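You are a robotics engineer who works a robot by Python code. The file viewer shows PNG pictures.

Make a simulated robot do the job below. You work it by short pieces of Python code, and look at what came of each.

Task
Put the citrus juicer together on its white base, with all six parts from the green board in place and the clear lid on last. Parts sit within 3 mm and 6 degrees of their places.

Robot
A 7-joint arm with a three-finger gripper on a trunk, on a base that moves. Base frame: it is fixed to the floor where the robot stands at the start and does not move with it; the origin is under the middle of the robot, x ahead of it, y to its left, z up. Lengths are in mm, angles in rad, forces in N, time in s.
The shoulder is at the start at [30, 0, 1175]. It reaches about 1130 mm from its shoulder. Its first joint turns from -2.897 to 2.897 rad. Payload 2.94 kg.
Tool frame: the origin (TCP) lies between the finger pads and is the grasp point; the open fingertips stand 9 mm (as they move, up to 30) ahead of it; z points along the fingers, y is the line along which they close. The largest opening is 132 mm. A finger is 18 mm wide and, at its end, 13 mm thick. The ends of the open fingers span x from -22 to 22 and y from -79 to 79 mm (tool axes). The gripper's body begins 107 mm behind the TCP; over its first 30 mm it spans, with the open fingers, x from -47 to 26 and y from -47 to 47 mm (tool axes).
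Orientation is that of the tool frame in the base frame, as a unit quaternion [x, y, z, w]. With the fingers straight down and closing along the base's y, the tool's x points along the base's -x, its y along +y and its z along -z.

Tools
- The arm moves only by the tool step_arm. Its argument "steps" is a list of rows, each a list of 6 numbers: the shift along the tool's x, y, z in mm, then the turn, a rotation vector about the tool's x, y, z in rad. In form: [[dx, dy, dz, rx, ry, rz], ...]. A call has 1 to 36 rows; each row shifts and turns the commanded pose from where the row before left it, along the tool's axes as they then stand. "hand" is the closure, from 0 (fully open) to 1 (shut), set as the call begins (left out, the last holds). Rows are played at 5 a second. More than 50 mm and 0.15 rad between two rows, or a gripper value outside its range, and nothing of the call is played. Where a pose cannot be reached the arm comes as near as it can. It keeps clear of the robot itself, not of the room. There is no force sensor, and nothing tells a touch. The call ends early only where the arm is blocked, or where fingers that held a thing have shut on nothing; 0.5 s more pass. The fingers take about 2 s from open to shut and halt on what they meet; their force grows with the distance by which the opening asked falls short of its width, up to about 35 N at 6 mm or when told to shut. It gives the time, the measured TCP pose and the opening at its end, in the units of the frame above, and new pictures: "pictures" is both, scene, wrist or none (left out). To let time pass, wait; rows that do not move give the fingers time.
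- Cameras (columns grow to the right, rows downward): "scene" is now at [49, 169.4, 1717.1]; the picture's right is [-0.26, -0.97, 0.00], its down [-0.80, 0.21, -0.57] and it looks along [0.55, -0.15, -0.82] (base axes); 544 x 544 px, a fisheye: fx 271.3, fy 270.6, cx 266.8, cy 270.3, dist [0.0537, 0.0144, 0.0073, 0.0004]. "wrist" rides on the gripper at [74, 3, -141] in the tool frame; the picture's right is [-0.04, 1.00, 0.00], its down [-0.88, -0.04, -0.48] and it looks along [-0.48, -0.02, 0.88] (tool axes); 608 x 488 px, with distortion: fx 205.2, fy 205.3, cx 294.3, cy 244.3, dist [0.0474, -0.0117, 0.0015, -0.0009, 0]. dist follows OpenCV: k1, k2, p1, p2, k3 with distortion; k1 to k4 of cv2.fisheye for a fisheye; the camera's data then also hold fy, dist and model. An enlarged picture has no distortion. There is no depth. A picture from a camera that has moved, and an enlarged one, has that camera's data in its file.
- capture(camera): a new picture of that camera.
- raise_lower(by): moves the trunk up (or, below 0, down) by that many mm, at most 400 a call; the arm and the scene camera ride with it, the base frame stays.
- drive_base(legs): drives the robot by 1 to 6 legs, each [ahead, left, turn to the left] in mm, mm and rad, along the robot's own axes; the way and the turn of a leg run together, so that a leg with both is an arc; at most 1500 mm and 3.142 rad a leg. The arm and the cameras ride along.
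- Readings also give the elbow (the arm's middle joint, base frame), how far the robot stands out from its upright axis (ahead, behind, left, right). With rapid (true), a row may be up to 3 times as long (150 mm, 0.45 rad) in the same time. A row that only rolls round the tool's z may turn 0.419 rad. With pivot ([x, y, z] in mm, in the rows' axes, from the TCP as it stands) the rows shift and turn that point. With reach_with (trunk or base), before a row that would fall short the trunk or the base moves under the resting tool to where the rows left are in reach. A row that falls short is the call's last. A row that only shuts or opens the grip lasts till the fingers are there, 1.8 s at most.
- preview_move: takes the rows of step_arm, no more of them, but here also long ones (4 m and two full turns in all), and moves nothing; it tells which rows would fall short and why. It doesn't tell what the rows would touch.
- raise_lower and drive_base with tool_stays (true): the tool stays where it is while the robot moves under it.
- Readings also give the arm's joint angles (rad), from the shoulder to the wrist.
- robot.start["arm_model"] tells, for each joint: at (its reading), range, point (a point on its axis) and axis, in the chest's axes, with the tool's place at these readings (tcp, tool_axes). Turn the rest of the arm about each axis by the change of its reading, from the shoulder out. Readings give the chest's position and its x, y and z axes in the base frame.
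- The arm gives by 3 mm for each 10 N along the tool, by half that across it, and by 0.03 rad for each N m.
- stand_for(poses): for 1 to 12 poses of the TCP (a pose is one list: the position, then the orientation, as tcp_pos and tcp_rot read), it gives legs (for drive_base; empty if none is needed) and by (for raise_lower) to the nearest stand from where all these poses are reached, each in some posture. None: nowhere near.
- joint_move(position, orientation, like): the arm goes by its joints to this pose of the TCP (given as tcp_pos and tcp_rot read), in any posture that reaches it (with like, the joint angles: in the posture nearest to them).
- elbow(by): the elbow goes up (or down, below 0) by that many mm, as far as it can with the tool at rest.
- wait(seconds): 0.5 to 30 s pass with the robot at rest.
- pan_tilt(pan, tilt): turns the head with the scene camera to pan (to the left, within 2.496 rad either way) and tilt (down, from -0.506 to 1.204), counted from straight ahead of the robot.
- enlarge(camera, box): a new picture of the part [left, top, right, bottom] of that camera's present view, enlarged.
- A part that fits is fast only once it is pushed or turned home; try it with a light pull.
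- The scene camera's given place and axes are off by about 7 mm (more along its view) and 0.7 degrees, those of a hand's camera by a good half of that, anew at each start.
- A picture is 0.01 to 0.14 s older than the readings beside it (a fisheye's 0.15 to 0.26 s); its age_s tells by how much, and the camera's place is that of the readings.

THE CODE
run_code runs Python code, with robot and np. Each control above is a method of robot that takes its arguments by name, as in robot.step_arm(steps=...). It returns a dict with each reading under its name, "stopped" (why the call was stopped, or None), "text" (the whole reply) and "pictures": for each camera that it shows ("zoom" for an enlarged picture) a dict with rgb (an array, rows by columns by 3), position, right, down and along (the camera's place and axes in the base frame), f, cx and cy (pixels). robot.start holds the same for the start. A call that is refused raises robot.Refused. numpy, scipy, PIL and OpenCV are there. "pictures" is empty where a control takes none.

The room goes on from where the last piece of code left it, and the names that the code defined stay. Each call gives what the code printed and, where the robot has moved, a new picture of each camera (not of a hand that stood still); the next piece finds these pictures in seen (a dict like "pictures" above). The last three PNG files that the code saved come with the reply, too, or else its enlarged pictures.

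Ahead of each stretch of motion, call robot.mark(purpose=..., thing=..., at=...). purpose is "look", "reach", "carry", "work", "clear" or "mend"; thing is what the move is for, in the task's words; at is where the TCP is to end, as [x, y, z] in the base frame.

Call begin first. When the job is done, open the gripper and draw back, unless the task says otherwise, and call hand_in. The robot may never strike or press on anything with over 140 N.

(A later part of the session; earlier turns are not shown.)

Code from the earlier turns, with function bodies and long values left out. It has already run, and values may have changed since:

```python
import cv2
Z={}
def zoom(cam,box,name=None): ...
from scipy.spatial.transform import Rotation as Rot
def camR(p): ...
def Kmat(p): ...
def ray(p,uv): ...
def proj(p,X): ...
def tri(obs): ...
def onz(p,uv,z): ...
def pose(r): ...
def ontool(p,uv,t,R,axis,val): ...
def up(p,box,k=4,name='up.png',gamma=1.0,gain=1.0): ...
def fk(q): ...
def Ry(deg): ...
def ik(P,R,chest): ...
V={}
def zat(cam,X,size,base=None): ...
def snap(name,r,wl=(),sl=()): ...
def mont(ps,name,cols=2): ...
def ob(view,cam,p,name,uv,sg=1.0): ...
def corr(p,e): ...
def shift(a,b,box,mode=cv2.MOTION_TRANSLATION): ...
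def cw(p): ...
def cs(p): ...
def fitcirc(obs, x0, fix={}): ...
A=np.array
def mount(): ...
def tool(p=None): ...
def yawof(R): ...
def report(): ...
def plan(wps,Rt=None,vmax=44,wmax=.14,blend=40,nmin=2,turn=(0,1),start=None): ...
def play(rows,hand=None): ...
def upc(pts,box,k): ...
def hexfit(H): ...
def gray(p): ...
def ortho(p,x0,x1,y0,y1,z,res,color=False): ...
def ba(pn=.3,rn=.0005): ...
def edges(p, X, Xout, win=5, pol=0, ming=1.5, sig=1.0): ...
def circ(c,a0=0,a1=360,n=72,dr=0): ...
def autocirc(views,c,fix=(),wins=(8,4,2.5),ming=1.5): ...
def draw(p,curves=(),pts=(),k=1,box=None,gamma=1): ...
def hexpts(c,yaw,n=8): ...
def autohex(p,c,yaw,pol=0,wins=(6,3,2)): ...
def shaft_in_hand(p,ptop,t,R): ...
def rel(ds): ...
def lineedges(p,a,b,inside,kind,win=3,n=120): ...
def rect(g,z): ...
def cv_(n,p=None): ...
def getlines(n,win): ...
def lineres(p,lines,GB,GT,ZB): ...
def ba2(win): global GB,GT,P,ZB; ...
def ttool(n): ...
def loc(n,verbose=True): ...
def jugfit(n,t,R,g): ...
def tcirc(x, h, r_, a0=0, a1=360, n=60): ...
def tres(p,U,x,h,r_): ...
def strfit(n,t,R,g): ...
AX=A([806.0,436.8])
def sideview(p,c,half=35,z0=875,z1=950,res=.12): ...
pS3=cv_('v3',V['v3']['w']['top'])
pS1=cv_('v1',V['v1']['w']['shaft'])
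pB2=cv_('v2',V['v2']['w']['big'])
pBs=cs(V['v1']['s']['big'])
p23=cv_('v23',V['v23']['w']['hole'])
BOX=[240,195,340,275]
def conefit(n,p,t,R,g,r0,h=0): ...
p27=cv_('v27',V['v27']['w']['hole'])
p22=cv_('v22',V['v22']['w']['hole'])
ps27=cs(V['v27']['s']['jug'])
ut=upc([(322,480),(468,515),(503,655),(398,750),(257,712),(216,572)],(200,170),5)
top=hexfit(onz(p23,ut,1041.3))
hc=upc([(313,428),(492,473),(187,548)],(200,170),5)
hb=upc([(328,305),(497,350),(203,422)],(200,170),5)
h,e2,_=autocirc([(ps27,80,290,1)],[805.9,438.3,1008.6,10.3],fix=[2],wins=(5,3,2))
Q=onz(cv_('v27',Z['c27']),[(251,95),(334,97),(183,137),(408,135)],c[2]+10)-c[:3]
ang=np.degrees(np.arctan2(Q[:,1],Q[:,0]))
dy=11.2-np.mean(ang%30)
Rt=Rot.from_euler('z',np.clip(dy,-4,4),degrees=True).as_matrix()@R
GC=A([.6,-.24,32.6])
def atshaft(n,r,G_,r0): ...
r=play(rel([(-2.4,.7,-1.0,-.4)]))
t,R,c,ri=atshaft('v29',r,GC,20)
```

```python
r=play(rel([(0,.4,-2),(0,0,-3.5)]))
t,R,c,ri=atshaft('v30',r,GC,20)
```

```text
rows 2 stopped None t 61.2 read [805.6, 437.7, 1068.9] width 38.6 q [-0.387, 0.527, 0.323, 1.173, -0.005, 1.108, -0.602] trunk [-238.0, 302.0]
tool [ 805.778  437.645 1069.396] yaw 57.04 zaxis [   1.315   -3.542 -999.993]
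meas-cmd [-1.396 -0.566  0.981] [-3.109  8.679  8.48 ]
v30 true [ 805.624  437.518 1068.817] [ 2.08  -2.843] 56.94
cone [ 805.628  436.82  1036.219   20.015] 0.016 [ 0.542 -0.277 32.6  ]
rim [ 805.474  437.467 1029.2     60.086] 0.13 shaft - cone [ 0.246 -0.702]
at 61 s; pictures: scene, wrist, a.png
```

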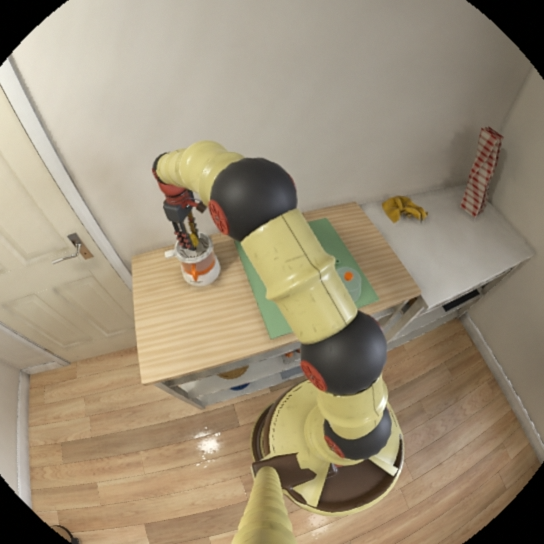

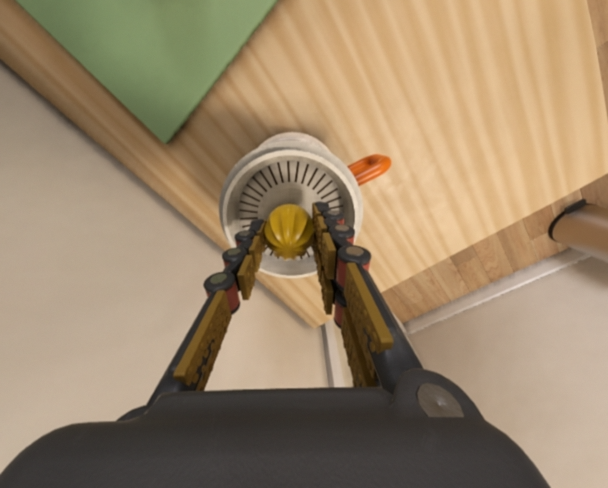

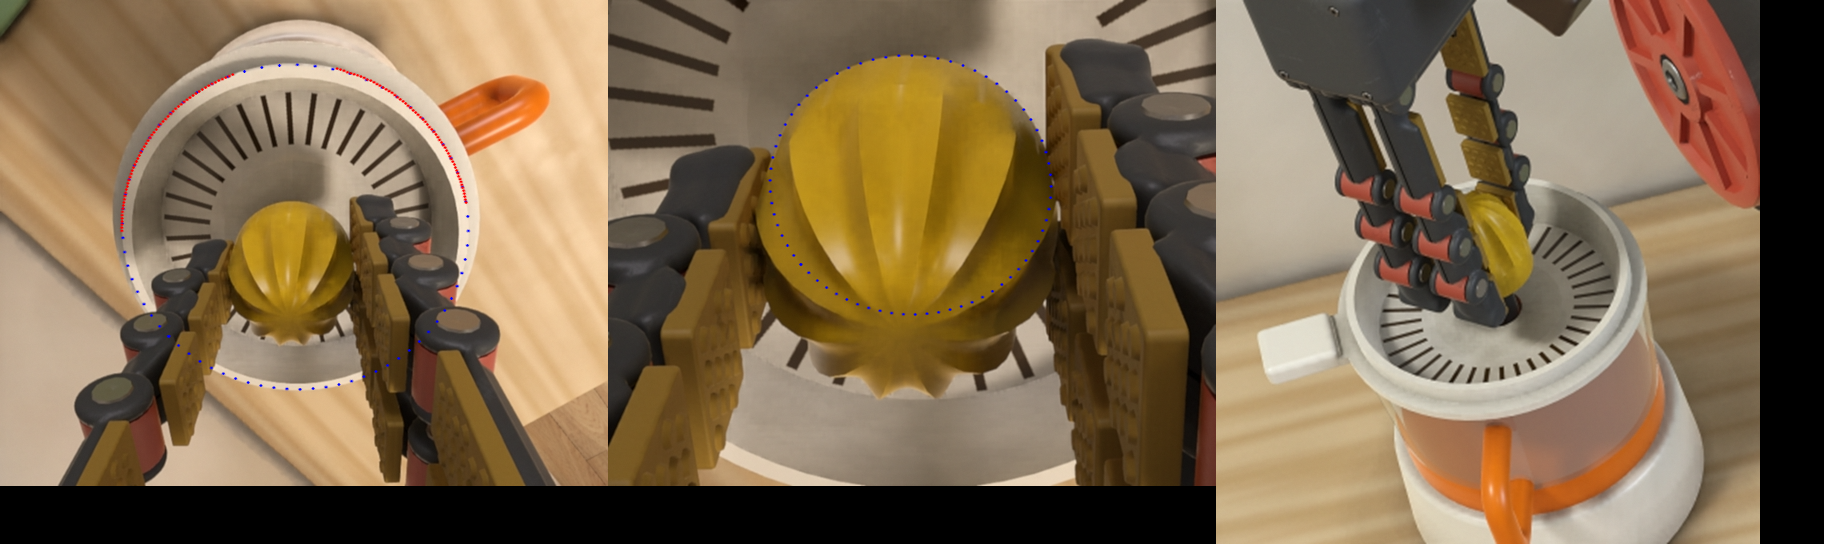

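```python
r=play(rel([(.1,-.3,-5),(0,0,-4)]))
t,R,c,ri=atshaft('v31',r,GC,20)
```

```text
rows 2 stopped None t 61.9 read [804.7, 436.6, 1060.3] width 38.6 q [-0.389, 0.529, 0.332, 1.18, -0.005, 1.091, -0.602] trunk [-238.0, 302.0]
tool [ 803.908  437.656 1059.56 ] yaw 56.82 zaxis [   1.979   -2.976 -999.994]
meas-cmd [-3.442 -0.282  0.144] [-2.523  8.007  4.578]
v31 true [ 804.358  437.155 1059.56 ] [ 3.541 -3.772] 56.85
cone [ 804.43   436.504 1026.962   20.071] 0.017 [ 0.467 -0.252 32.6  ]
rim [ 805.139  437.833 1029.2     60.118] 0.14 shaft - cone [ 1.11  -0.021]
at 62 s; pictures: scene, wrist, a.png
```

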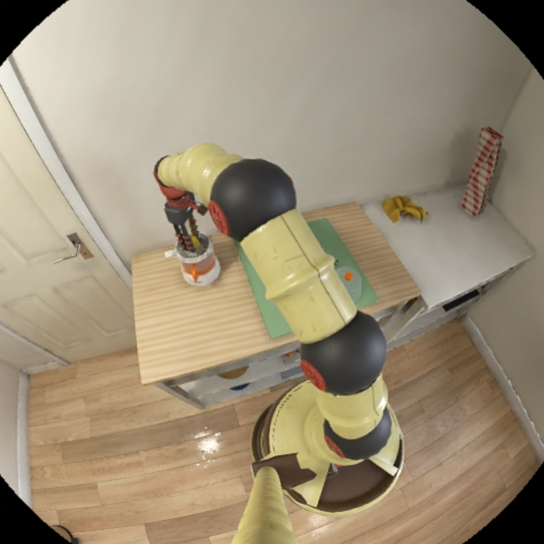

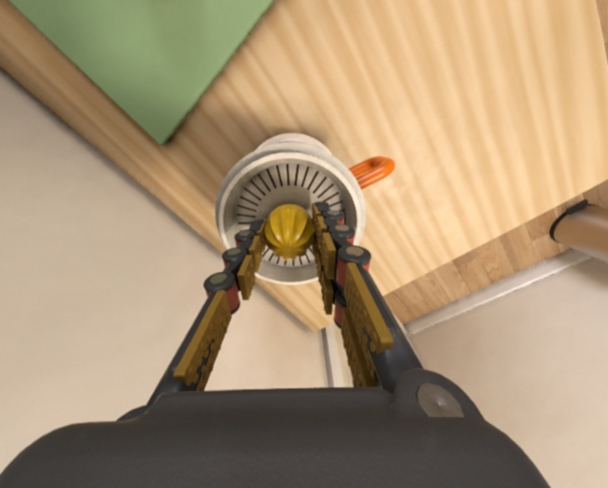

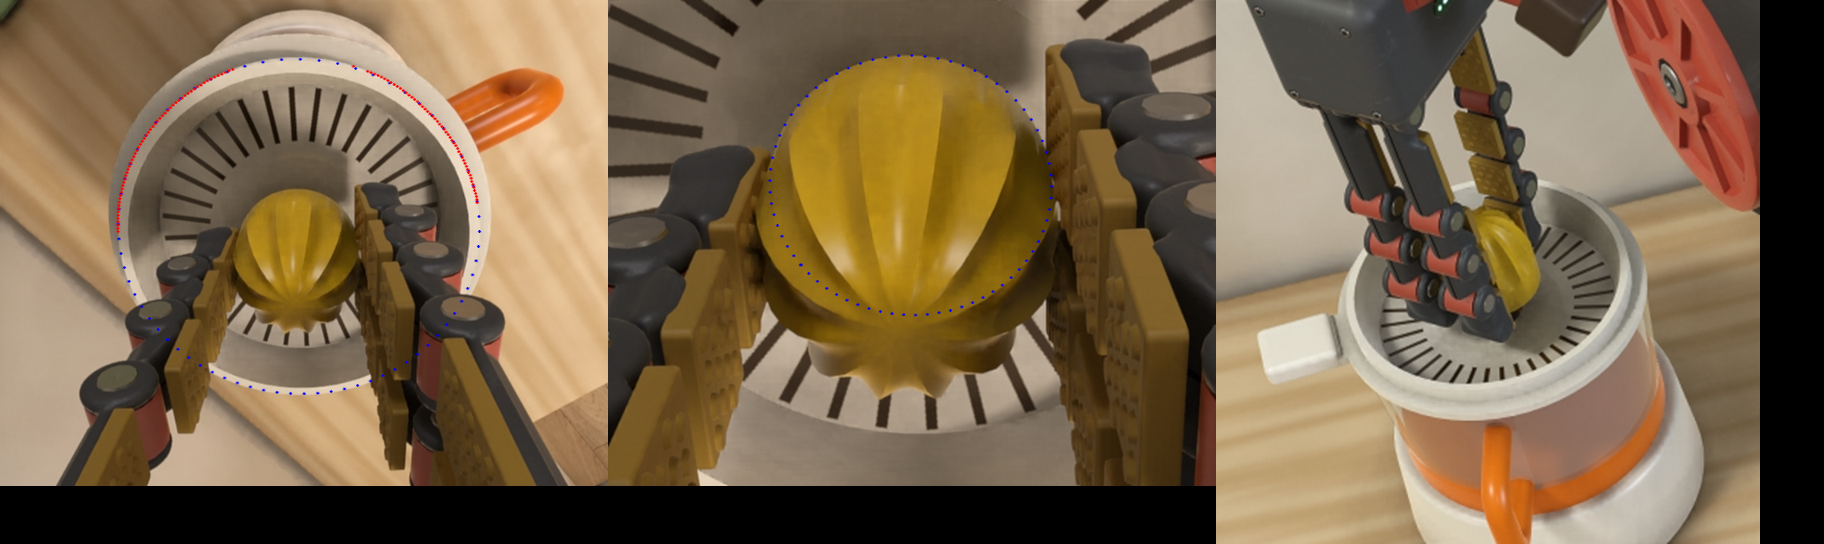

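```python
r=play(rel([(.5,0,-4),(0,0,-4)]))
t,R,c,ri=atshaft('v32',r,GC,20)
```

```text
rows 2 stopped None t 62.7 read [806.2, 438.9, 1059.0] width 38.6 q [-0.389, 0.538, 0.332, 1.173, -0.005, 1.087, -0.6] trunk [-238.0, 302.0]
tool [ 805.397  437.923 1058.995] yaw 57.00 zaxis [   6.075   -2.047 -999.979]
meas-cmd [-2.517 -0.033  7.574] [-1.628  3.912  7.709]
v32 true [ 805.529  437.602 1058.911] [ 7.579 -1.453] 56.92
cone [ 805.689  436.979 1026.312   20.055] 0.019 [ 0.53  -0.241 32.6  ]
rim [ 805.232  437.553 1029.2     60.262] 0.13 shaft - cone [-0.057 -0.776]
at 63 s; pictures: scene, wrist, a.png
```

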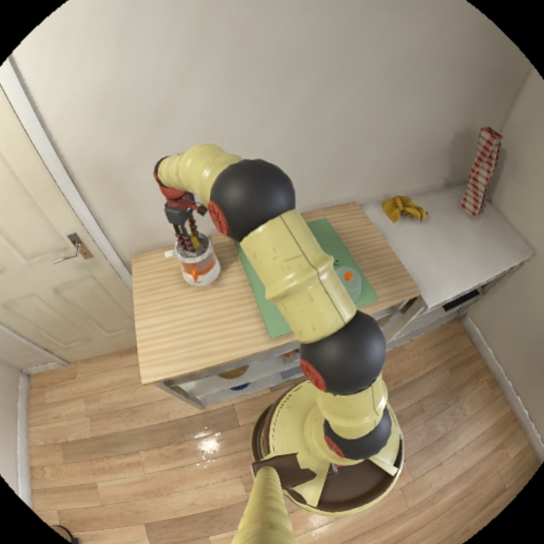

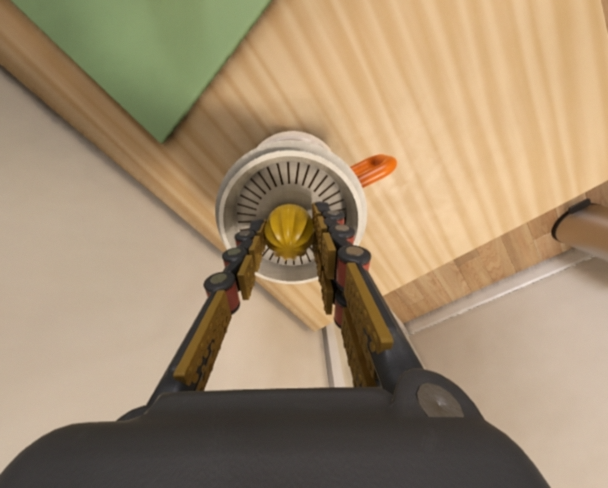

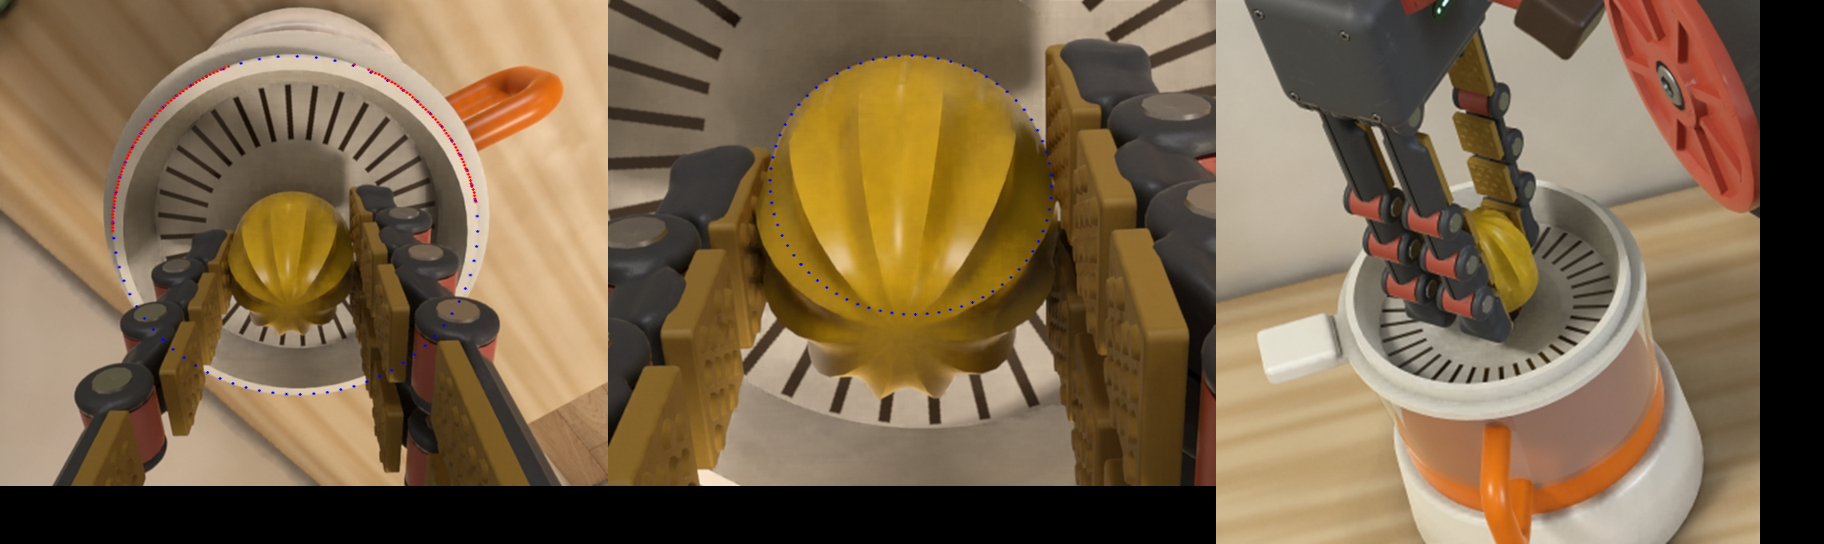

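```python
robot.mark(purpose='work',thing='small yellow cone turned onto the hex tip',at=[806,437,1055])
r=play(rel([(0,-.4,3.3,2),(0,0,0,7),(0,0,0,7),(0,0,0,6)]))
t,R,c,ri=atshaft('v33',r,GC,20)
```

```text
rows 4 stopped None t 63.8 read [806.6, 438.6, 1059.1] width 38.6 q [-0.387, 0.538, 0.332, 1.171, -0.002, 1.091, -0.981] trunk [-238.0, 302.0]
tool [ 805.826  437.956 1058.507] yaw 78.41 zaxis [   4.696   -0.461 -999.989]
meas-cmd [-2.072  0.405  3.787] [-2.384  5.626 -2.544]
v33 true [ 806.285  438.042 1058.429] [ 4.811 -0.316] 78.27
cone [ 806.539  437.444 1025.83    20.012] 0.028 [ 0.556 -0.215 32.6  ]
rim [ 805.527  437.806 1029.2     60.009] 0.15 shaft - cone [-0.612 -0.988]
at 64 s; pictures: scene, wrist, a.png
```

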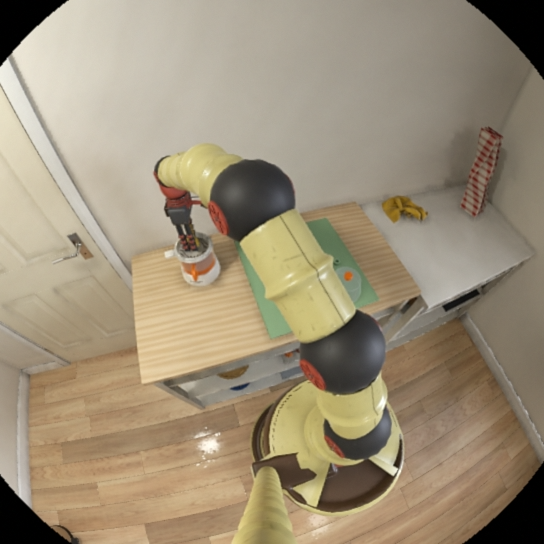

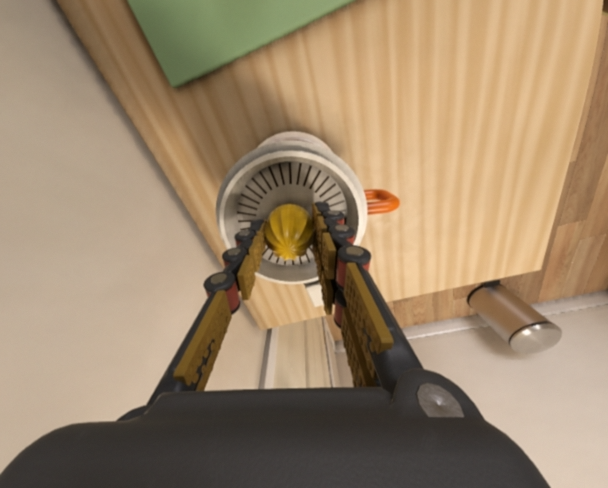

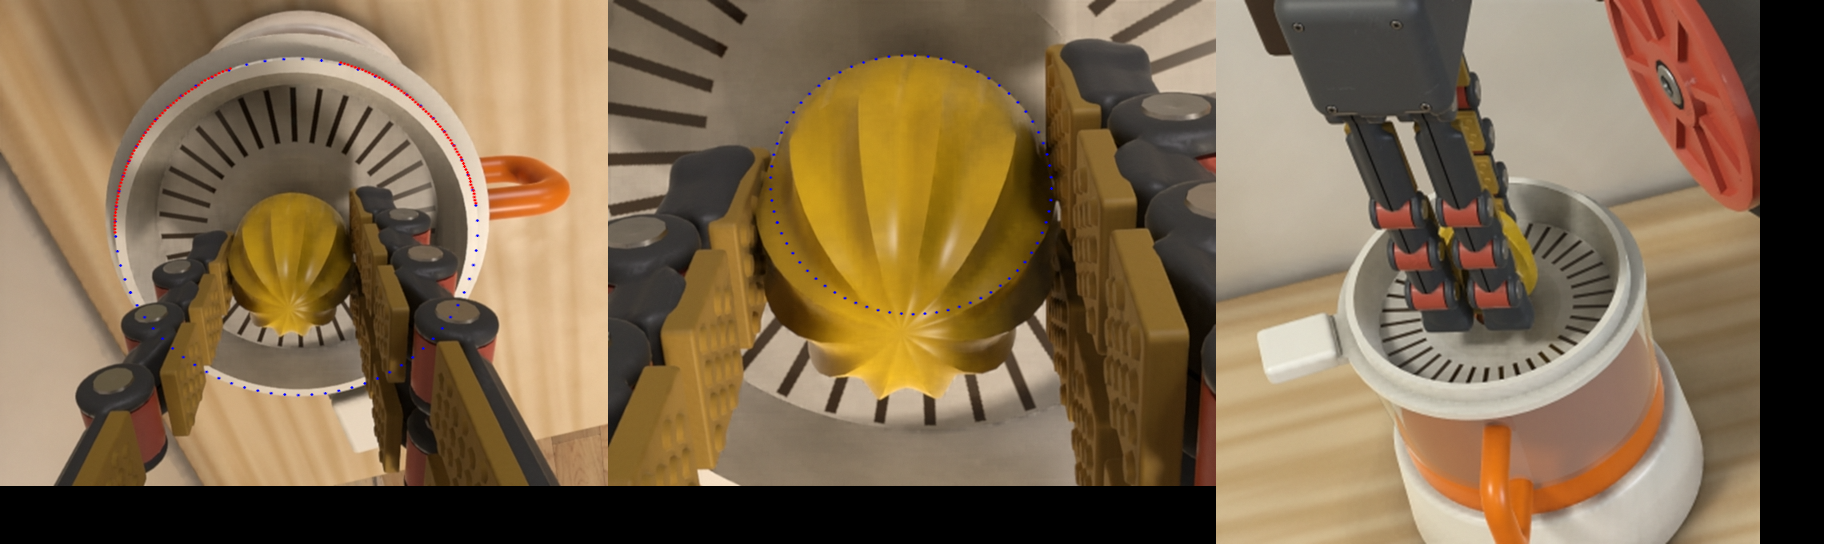

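```python
SB=[175,225,225,290]
Z['b33']=zoom('scene',SB)
r=play(rel([(-.4,-.6,0,4),(0,0,0,5)]))
t,R,c,ri=atshaft('v34',r,GC,20)
Z['b34']=zoom('scene',SB)
mont([Z['b33'],Z['b34']],'b.png')
```

```text
rows 2 stopped None t 64.6 read [805.9, 439.0, 1059.0] width 38.6 q [-0.387, 0.534, 0.333, 1.175, 0.0, 1.087, -1.141] trunk [-238.0, 302.0]
tool [ 805.883  438.187 1058.533] yaw 87.64 zaxis [   5.889   -0.811 -999.982]
meas-cmd [-1.617  1.237  3.817] [-3.506  4.442  1.583]
v34 true [ 805.727  438.591 1058.219] [ 4.971 -0.051] 87.51
cone [ 806.093  438.037 1025.621   20.029] 0.038 [ 0.543 -0.228 32.6  ]
rim [ 805.865  437.902 1029.2     59.918] 0.14 shaft - cone [ 0.172 -1.485]
at 65 s; pictures: scene, wrist, a.png, b.png
```

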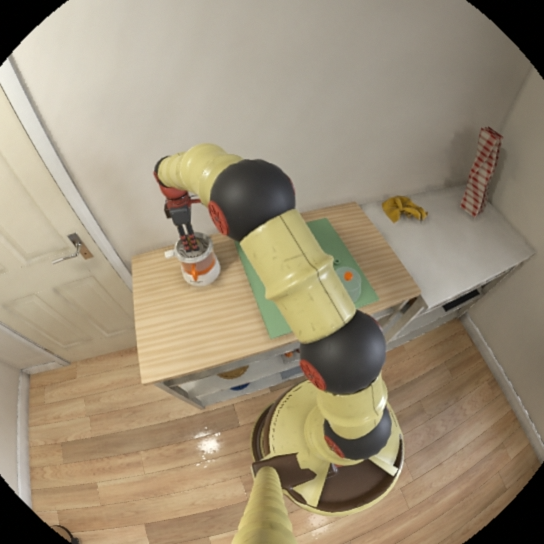

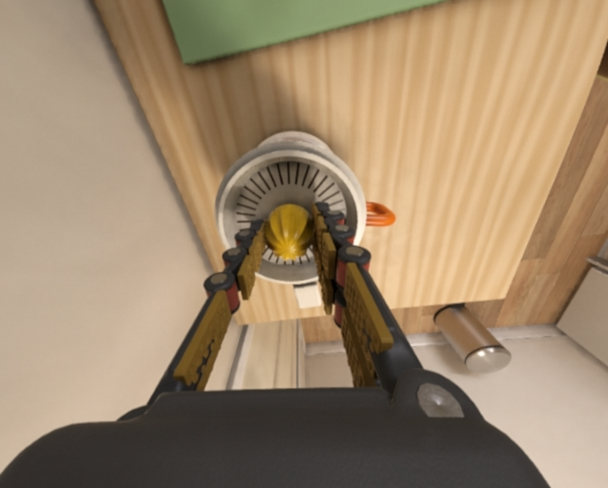

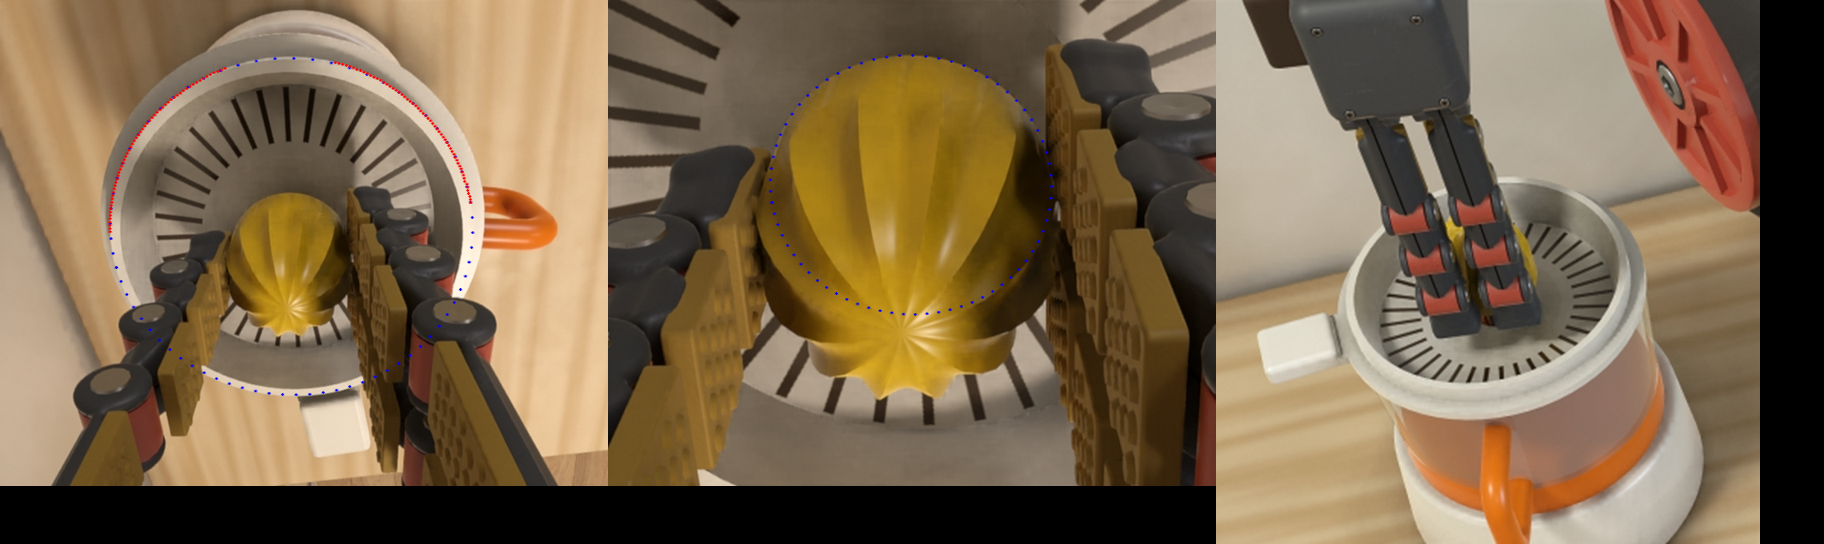

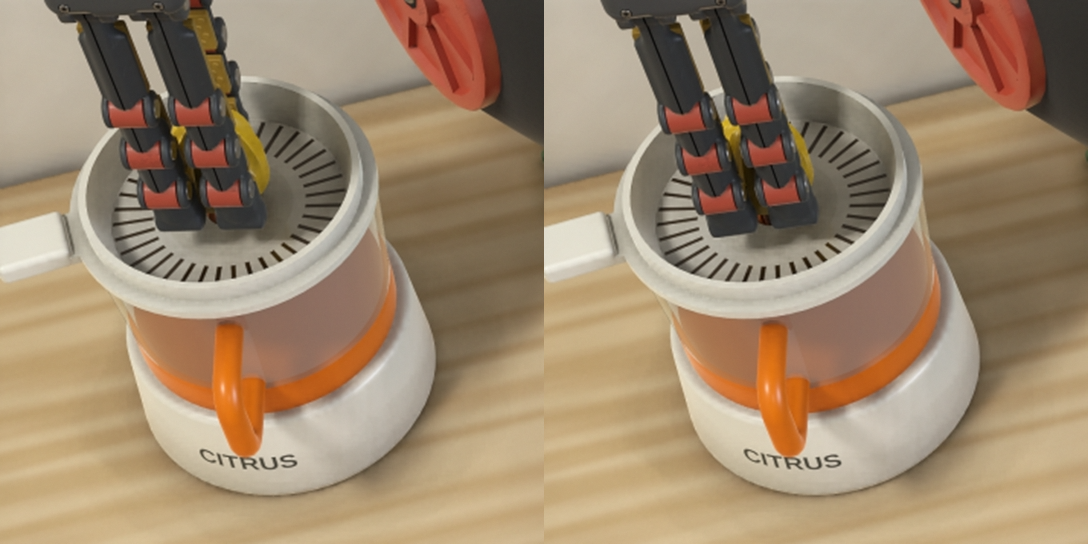

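```python
def zfor(p,uv,xy):
    d=ray(p,uv)[0];o=p['position'];s_=((A(xy)-o[:2])@d[:2])/(d[:2]@d[:2]);return o[2]+s_*d[2]
def hexlen(p,k,box,topc,cham,sho,z):
    T=onz(p,upc(topc,box,k),z);c,rr,yw=hexfit(T);print('top',c,rr.mean(),yw)
    for i,uc,us in zip((0,1,5),upc(cham,box,k),upc(sho,box,k)):
        e=(T[i]-c)[:2];e/=np.linalg.norm(e);xy=c[:2]+5.77*e
        print('  chamfer %.2f shoulder %.2f'%(z-zfor(p,uc,xy),z-zfor(p,us,xy)))
hexlen(pS3,4,(205,165),[(218,335),(372,390),(395,532),(268,618),(113,562),(88,420)],[(212,275),(405,345),(57,385)],[(230,88),(408,150),(78,190)],995)
hexlen(cv_('v2',V['v2']['w']['top']),8,(215,185),[(345,362),(540,440),(570,640),(405,762),(212,682),(183,483)],[(338,285),(580,382),(140,440)],[(362,128),(597,228),(165,280)],995)
hexlen(cv_('v4',V['v4']['w']['top']),5,(205,160),[(320,410),(513,480),(542,665),(385,775),(188,700),(152,525)],[(313,345),(552,432),(112,485)],[(325,108),(548,185),(130,240)],995)
# side view of the shaft from the first wrist picture (47 deg off axis) and the scene picture
def ruler(im,z0,z1,res):
    im=(255*(im/255.)**.6).astype(np.uint8).copy()
    for z in range(int(z0)+1,int(z1)):
        y=int(round((z1-z)/res));cv2.line(im,(0,y),(25 if z%5==0 else 10,y),(255,0,0),1)
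        if z%5==0: cv2.putText(im,str(z),(28,y+4),0,.45,(255,0,0),1)
    cv2.line(im,(im.shape[1]//2,0),(im.shape[1]//2,im.shape[0]),(0,0,255),1)
    return im
ims=[]
for p_ in (cv_('v0',Z['w_shaft0']),pS1,cs(Z['shaft0'])):
    ims.append(ruler(sideview(p_,[705.4,-67.7],16,970,1005,.07),970,1005,.07))
for p_ in (cv_('v0',Z['w_shaft0']),pS1,cs(Z['shaft0'])):
    ims.append(ruler(sideview(p_,[705.4,-67.7],22.8,865,915,.1),865,915,.1))
mont(ims,'a.png',3)
```

```text
top [705.425 -67.747 995.   ] 4.643107080713969 34.758830626076914
  chamfer 1.34 shoulder 12.93
  chamfer 1.28 shoulder 13.15
  chamfer 1.20 shoulder 12.89
top [705.415 -67.67  995.   ] 4.6466116185829005 34.51345419811601
  chamfer 1.92 shoulder 13.61
  chamfer 1.90 shoulder 13.09
  chamfer 1.58 shoulder 12.96
top [704.201 -68.446 995.   ] 4.681950952768747 35.13884275176851
  chamfer 1.03 shoulder 12.75
  chamfer 0.90 shoulder 12.91
  chamfer 1.08 shoulder 12.80
at 65 s; pictures: a.png
```

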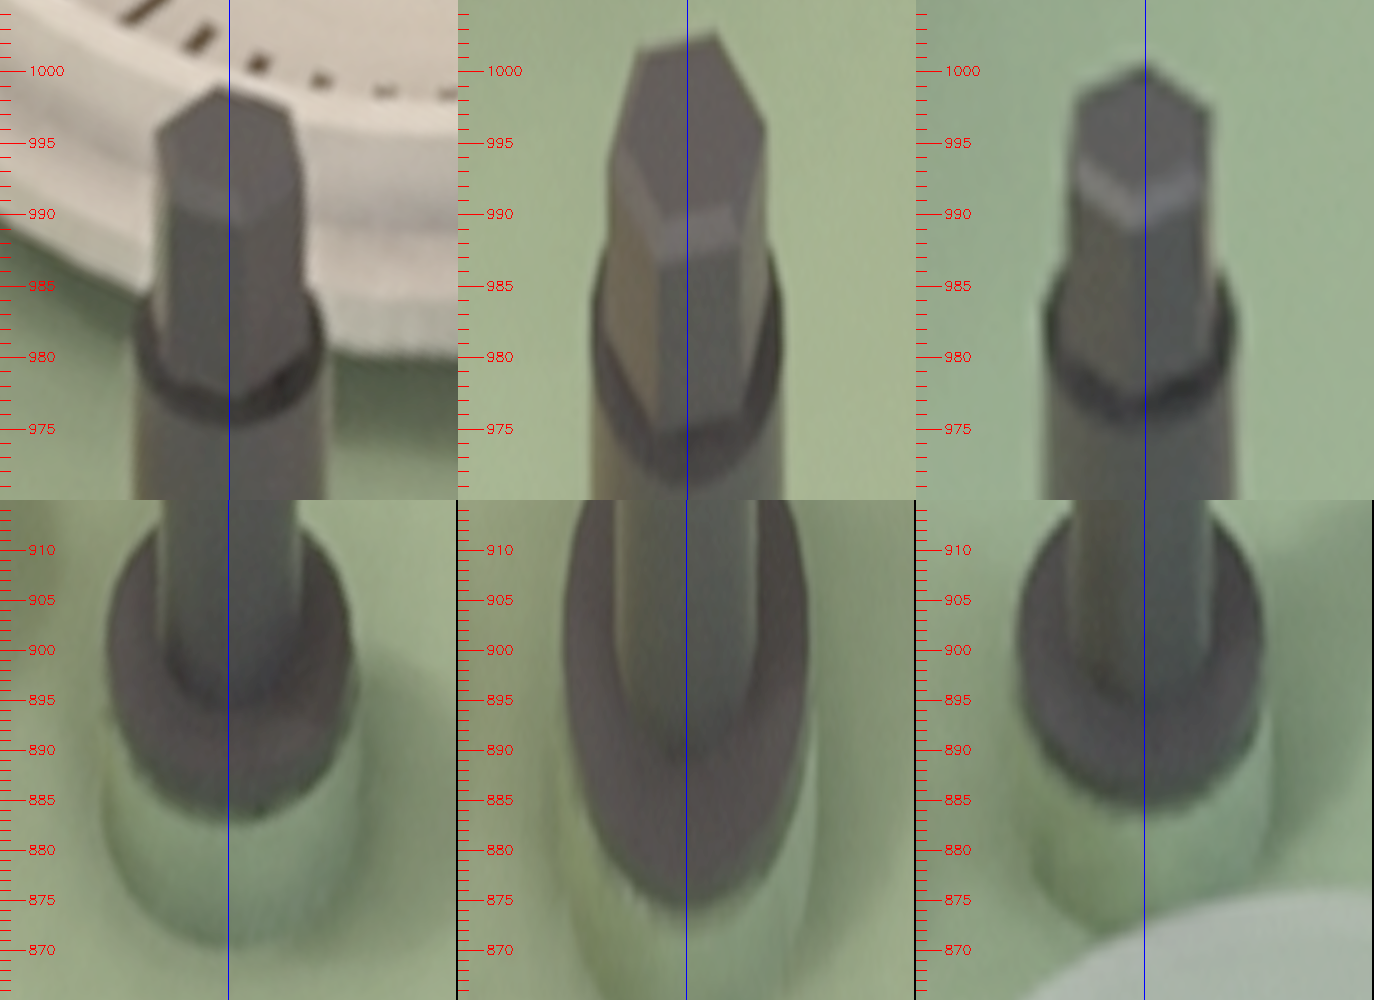

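```python
r=play(np.r_[rel([(0,-1.2,1.2,-5)]),[[0,0,0,0,0,np.radians(a)] for a in (15,17,10.3)]])
t,R,c,ri=atshaft('v35',r,GC,20)
```

```text
rows 4 stopped None t 65.8 read [806.6, 436.0, 1059.4] width 38.6 q [-0.384, 0.527, 0.337, 1.18, 0.003, 1.08, -0.325] trunk [-238.0, 302.0]
tool [ 806.288  435.375 1058.831] yaw 40.69 zaxis [   8.492    5.964 -999.946]
meas-cmd [-1.204 -0.37   2.92 ] [3.721 1.716 7.583]
v35 true [ 806.048  435.816 1059.252] [8.288 7.497] 40.62
cone [ 806.029  435.438 1026.647   20.008] 0.015 [ 0.625 -0.284 32.6  ]
rim [ 805.176  437.218 1029.2     60.293] 0.12 shaft - cone [-0.453  0.43 ]
at 66 s; pictures: scene, wrist, a.png
```

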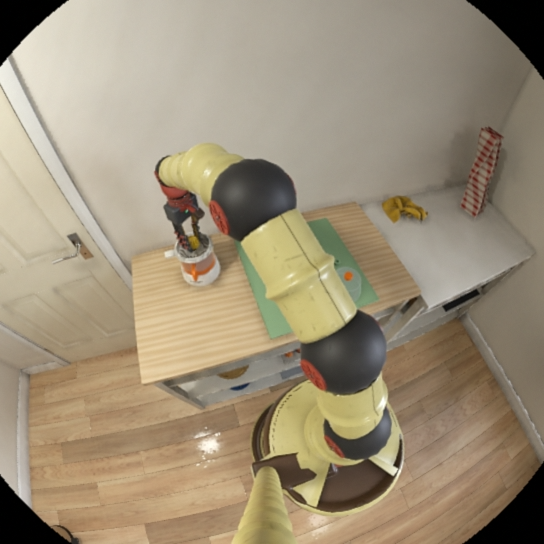

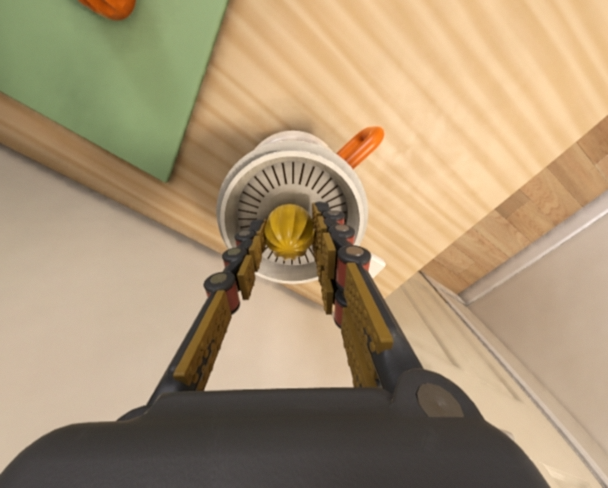

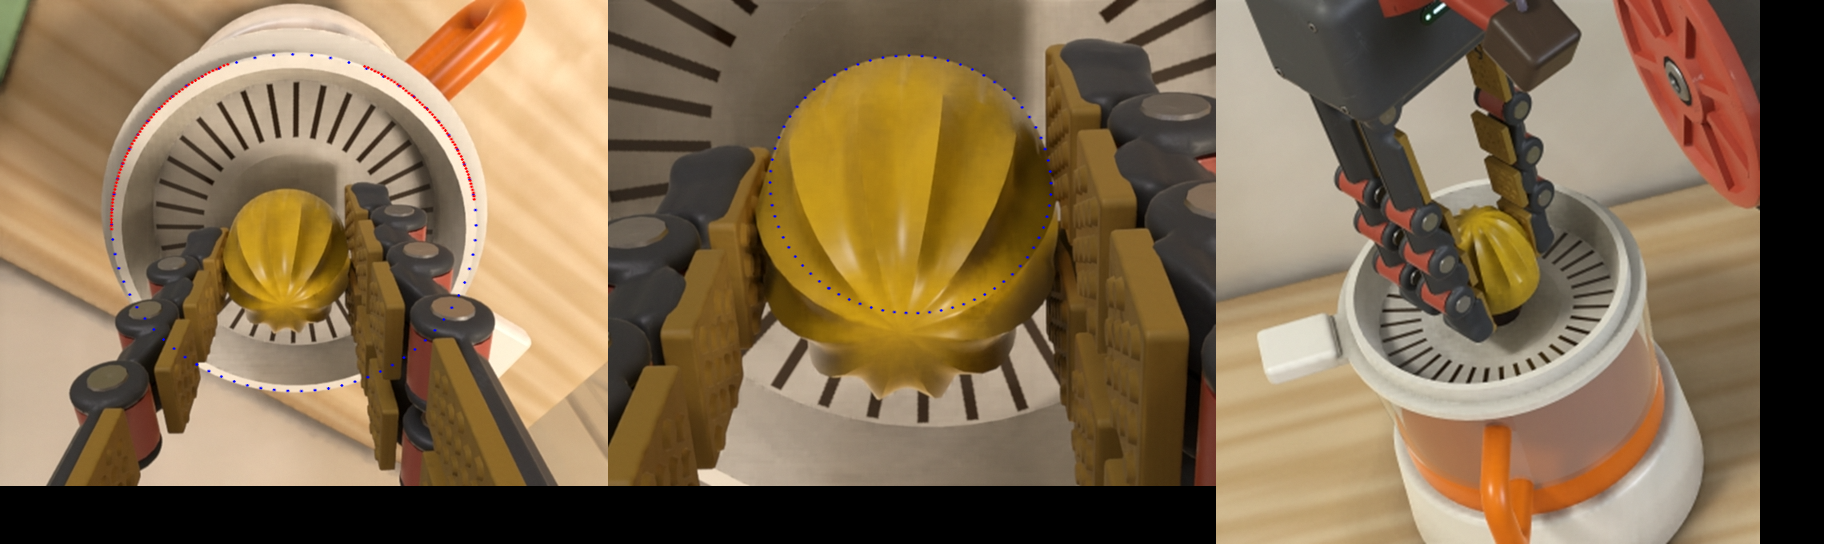

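```python
r=play(rel([(-.2,.3,.5,8.3),(0,0,.5,8.3)]))
robot.mark(purpose='clear',thing='small yellow cone',at=[806,437,1125])
t,R=tool()
r=play(np.r_[np.zeros((3,6)),plan([t+[0,0,68]],vmax=30)],0.575)
snap('v36',r,[('str',(*AX,1025),220),('cone',(*AX,1045),100)],[('jug',(795,432,1030),45)]);t,R=loc('v36')
robot.mark(purpose='reach',thing='large orange cone on the green board',at=[762,173,916])
g=A([762,172.8,1000])
r=play(plan([g+[5,30,115],g],Ry(57),blend=110,turn=(.1,.9),start=(t,R)),0.42)
snap('v37',r,[('cone',(762,173,915),110)],[('jug',(795,432,1010),45),('cone',(755,170,930),50)]);t,R=loc('v37')
mont([V['v36']['w']['str'],V['v37']['w']['cone'],V['v37']['s']['jug'],V['v37']['s']['cone']],'a.png')
```

```text
rows 2 stopped None t 66.7 read [806.2, 435.2, 1059.5] width 38.6 q [-0.382, 0.545, 0.298, 1.208, 0.007, 1.075, -0.609] trunk [-238.0, 302.0]
tool [ 806.091  436.211 1059.437] yaw 56.75 zaxis [   4.891    7.715 -999.958]
meas-cmd [-1.202  0.16   2.527] [ 3.362  3.317 -1.84 ]
rows 7 stopped None t 69.1 read [804.3, 435.8, 1125.1] width 55.7 q [-0.382, 0.513, 0.244, 1.173, 0.005, 1.196, -0.609] trunk [-238.0, 302.0]
tool [ 805.075  436.408 1124.937] yaw 56.86 zaxis [   3.475    7.096 -999.969]
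meas-cmd [-1.992  0.129  0.027] [2.731 4.722 0.086]
v36 true [ 805.049  435.978 1124.925] [5.276 8.006] 56.73
rows 10 stopped None t 71.4 read [763.6, 168.9, 1002.4] width 77.0 q [0.002, 0.354, 0.443, 1.485, -0.002, 0.855, -1.0] trunk [-238.0, 302.0]
tool [ 762.153  169.371 1000.865] yaw 57.39 zaxis [  -4.718   -3.102 -999.984]
meas-cmd [-2.781 -3.187  0.043] [0.554 7.672 4.729]
v37 true [ 762.967  169.424 1001.078] [-4.798 -2.821] 57.31
at 71 s; pictures: scene, wrist, a.png
```

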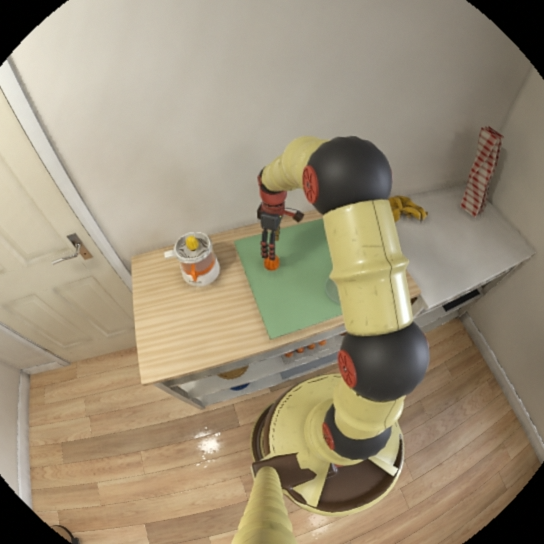

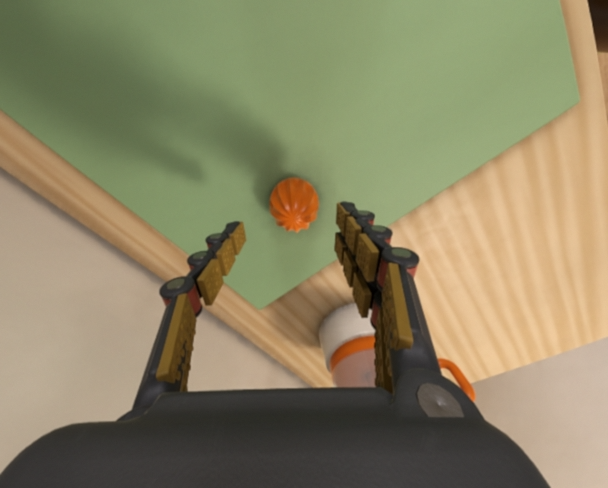

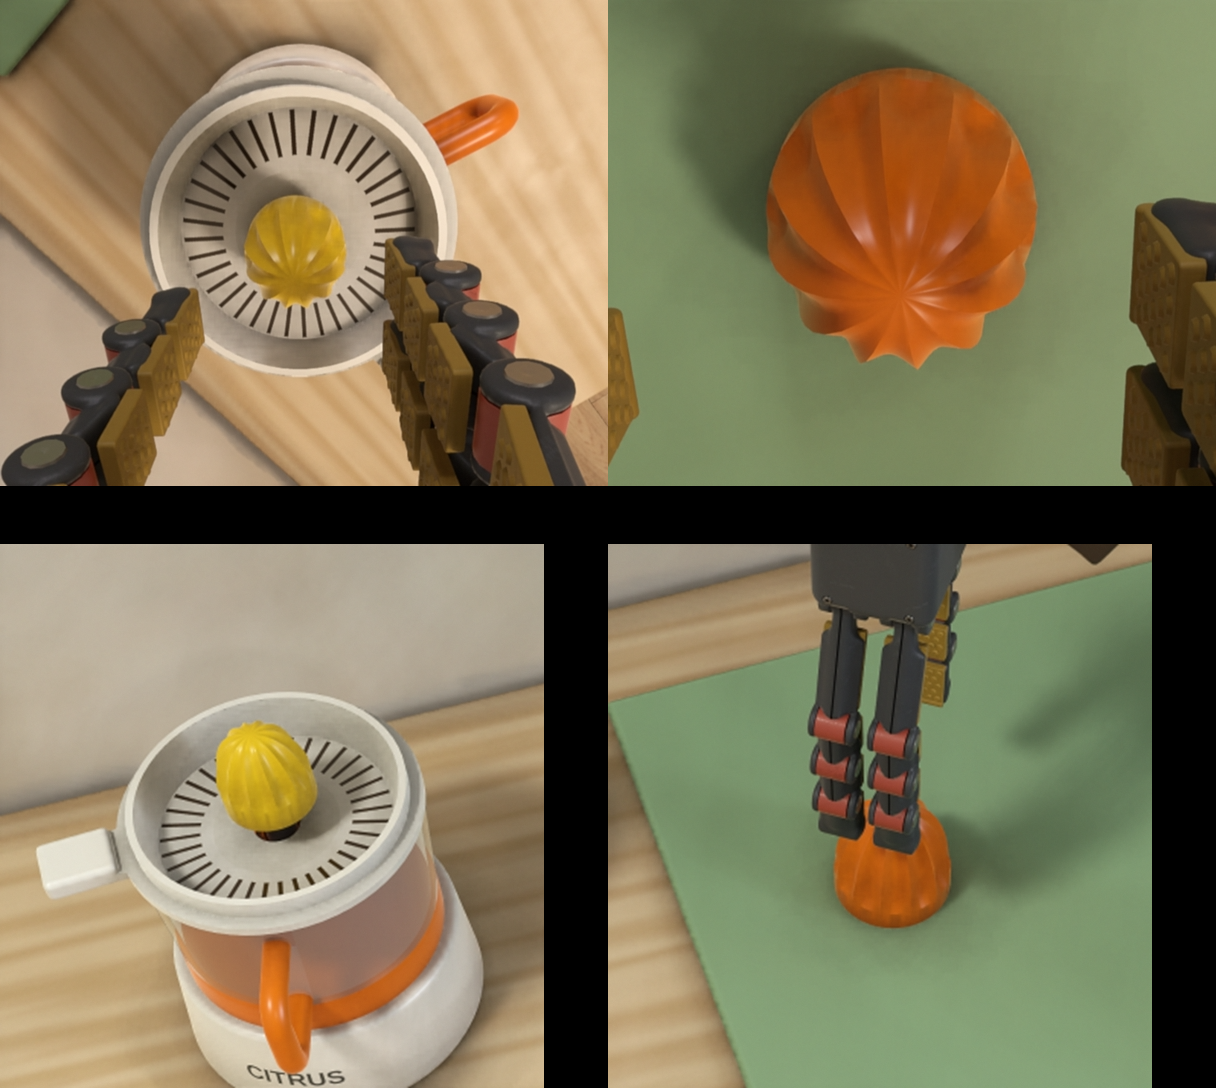

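```python
p36=cv_('v36',V['v36']['w']['cone']);ps37=cs(V['v37']['s']['jug'])
sc,e,_=autocirc([(p36,-180,-65,0),(ps37,120,250,0)],[805.8,436.6,1027.5,20],wins=(6,4,2.5));print('small placed',sc,e)
sc1,e,_=autocirc([(p36,-180,-65,0)],[805.8,436.6,1027.7,20],fix=[2],wins=(6,4,2.5));print('small placed',sc1,e)
p_=cv_('v36',V['v36']['w']['str']);y=-123
ri,e1,o=autocirc([(p_,y-75,y-15,-1),(p_,y+15,y+80,-1)],[805.8,438,1029.2,60],fix=[2],wins=(3,2,2),ming=.7);print('rim',ri,e1)
pB=cv_('v37',V['v37']['w']['cone'])
bb,e,_=autocirc([(pB,-180,-65,0),(pB2,-140,-60,0),(pBs,120,210,0)],[762,172.8,886,28.5],wins=(8,4,2.5));print('big bottom',bb,e)
bb1,e,_=autocirc([(pB,-180,-65,0)],[762,172.8,885.7,28.5],fix=[2],wins=(8,4,2.5));print('big bottom',bb1,e)
print('big tip',tri([(pB2,(277,806-486)),(pB,(904-608,299)),(pBs,(299,251))]))
Q=onz(pB,A([(879,88),(954,97),(1015,157),(811,118)])-[608,0],897)-bb1[:3];ang=np.degrees(np.arctan2(Q[:,1],Q[:,0]));print(ang,ang%30,np.hypot(Q[:,0],Q[:,1]))
mont([draw(p36,[circ(sc1)],k=2,box=(150,100,450,400)),draw(pB,[circ(bb1)],k=2,box=(140,60,450,380))],'a.png')
```

```text
small placed [ 805.892  436.531 1026.623   19.692] 0.07520397376269136
small placed [ 805.798  436.499 1027.7     19.82 ] 0.024257513747200588
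rim [ 805.674  437.892 1029.2     60.291] 0.09687831947901396
big bottom [761.779 172.859 885.338  28.637] 0.09876802913138055
big bottom [761.729 173.136 885.7    28.882] 0.021443025496003406
big tip (array([760.934, 172.856, 945.547]), [0.9312799799254419, 0.5893458035138313, 0.6885822998835149])
[-115.895 -148.696  172.891  -83.636] [ 4.105  1.304 22.891  6.364] [27.273 27.382 27.163 27.908]
at 71 s; pictures: a.png
```

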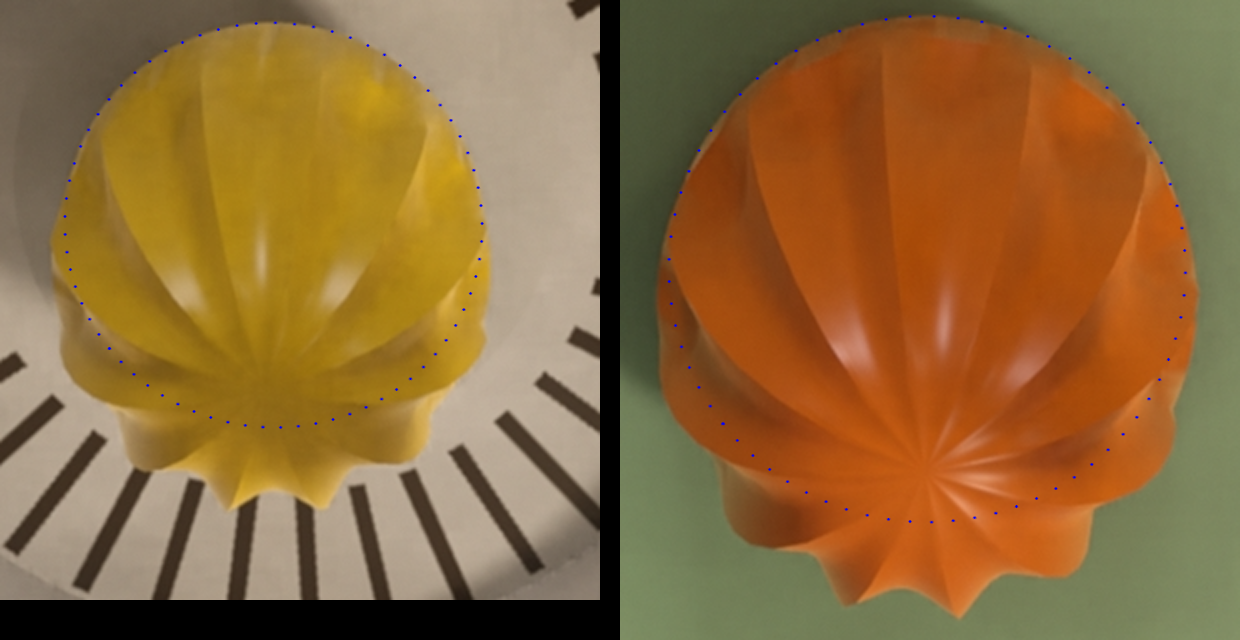

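```python
r=play(plan([A([761.7,173.1,917])-Ry(48)@A([.3,0,0])],Ry(48),vmax=30,start=(t,R)))
snap('v38',r,[('cone',(762,173,915),120)],[]);t,R=loc('v38')
c=conefit('v38',V['v38']['w']['cone'],t,R,R.T@(A([761.7,173.1,885.7])-t),28.9)
```

```text
rows 4 stopped None t 72.7 read [762.7, 175.3, 918.5] width 77.0 q [-0.007, 0.443, 0.506, 1.473, -0.002, 0.712, -0.829] trunk [-238.0, 302.0]
tool [762.406 176.337 918.556] yaw 48.02 zaxis [  -3.176   -0.599 -999.995]
meas-cmd [-2.126 -0.053  1.821] [ 0.24  10.924  3.616]
v38 true [762.923 175.17  917.225] [-2.837 -2.58 ] 47.99
cone [761.866 173.228 885.7    28.881] 0.016 [ 2.03  -0.527 31.533]
at 73 s; pictures: scene, wrist, 343_zoom.png
```

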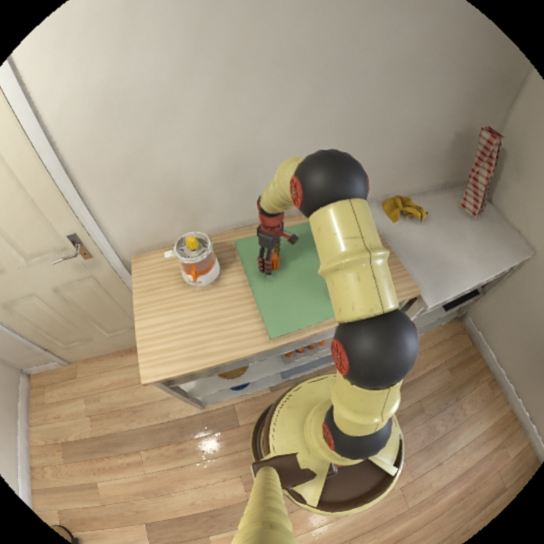

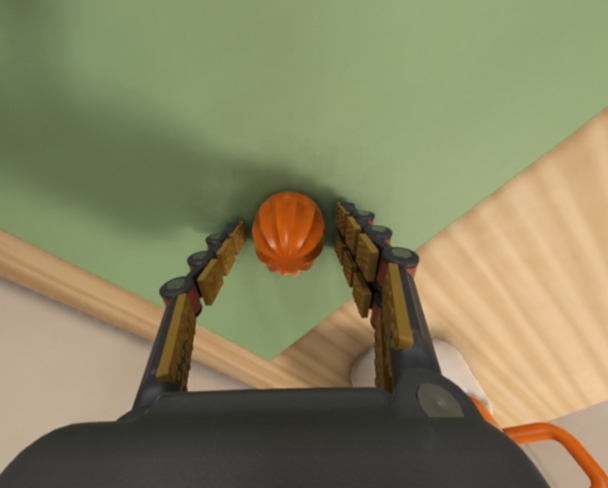

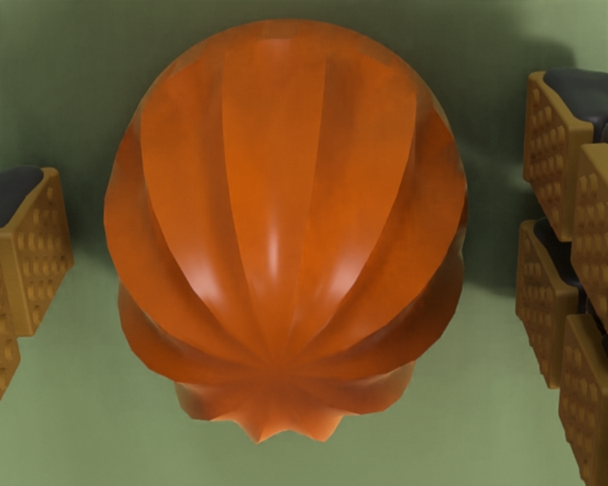

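```python
r=play([[1.6,-.5,.3,0,0,0],[0]*6,[0]*6],0.64)
BOX=[225,180,355,285]
snap('v39',r,[],[]);t,R=loc('v39');Z['c39']=zoom('wrist',BOX)
c=conefit('v39',Z['c39'],t,R,R.T@(A([761.7,173.1,885.7])-t),28.9);GBg=R.T@(c[:3]-t)
```

```text
rows 3 stopped None t 73.5 read [760.7, 173.2, 917.9] width 56.0 q [-0.005, 0.442, 0.51, 1.477, -0.003, 0.71, -0.829] trunk [-238.0, 302.0]
tool [761.089 174.23  917.183] yaw 48.04 zaxis [  -1.694   -1.538 -999.997]
meas-cmd [-2.742 -0.638  0.753] [-0.704  9.445  4.116]
v39 true [761.256 174.245 916.639] [-2.028 -2.683] 48.02
cone [761.921 173.893 885.7    28.84 ] 0.015 [-0.287 -0.721 30.939]
at 74 s; pictures: scene, wrist, 348_zoom.png
```

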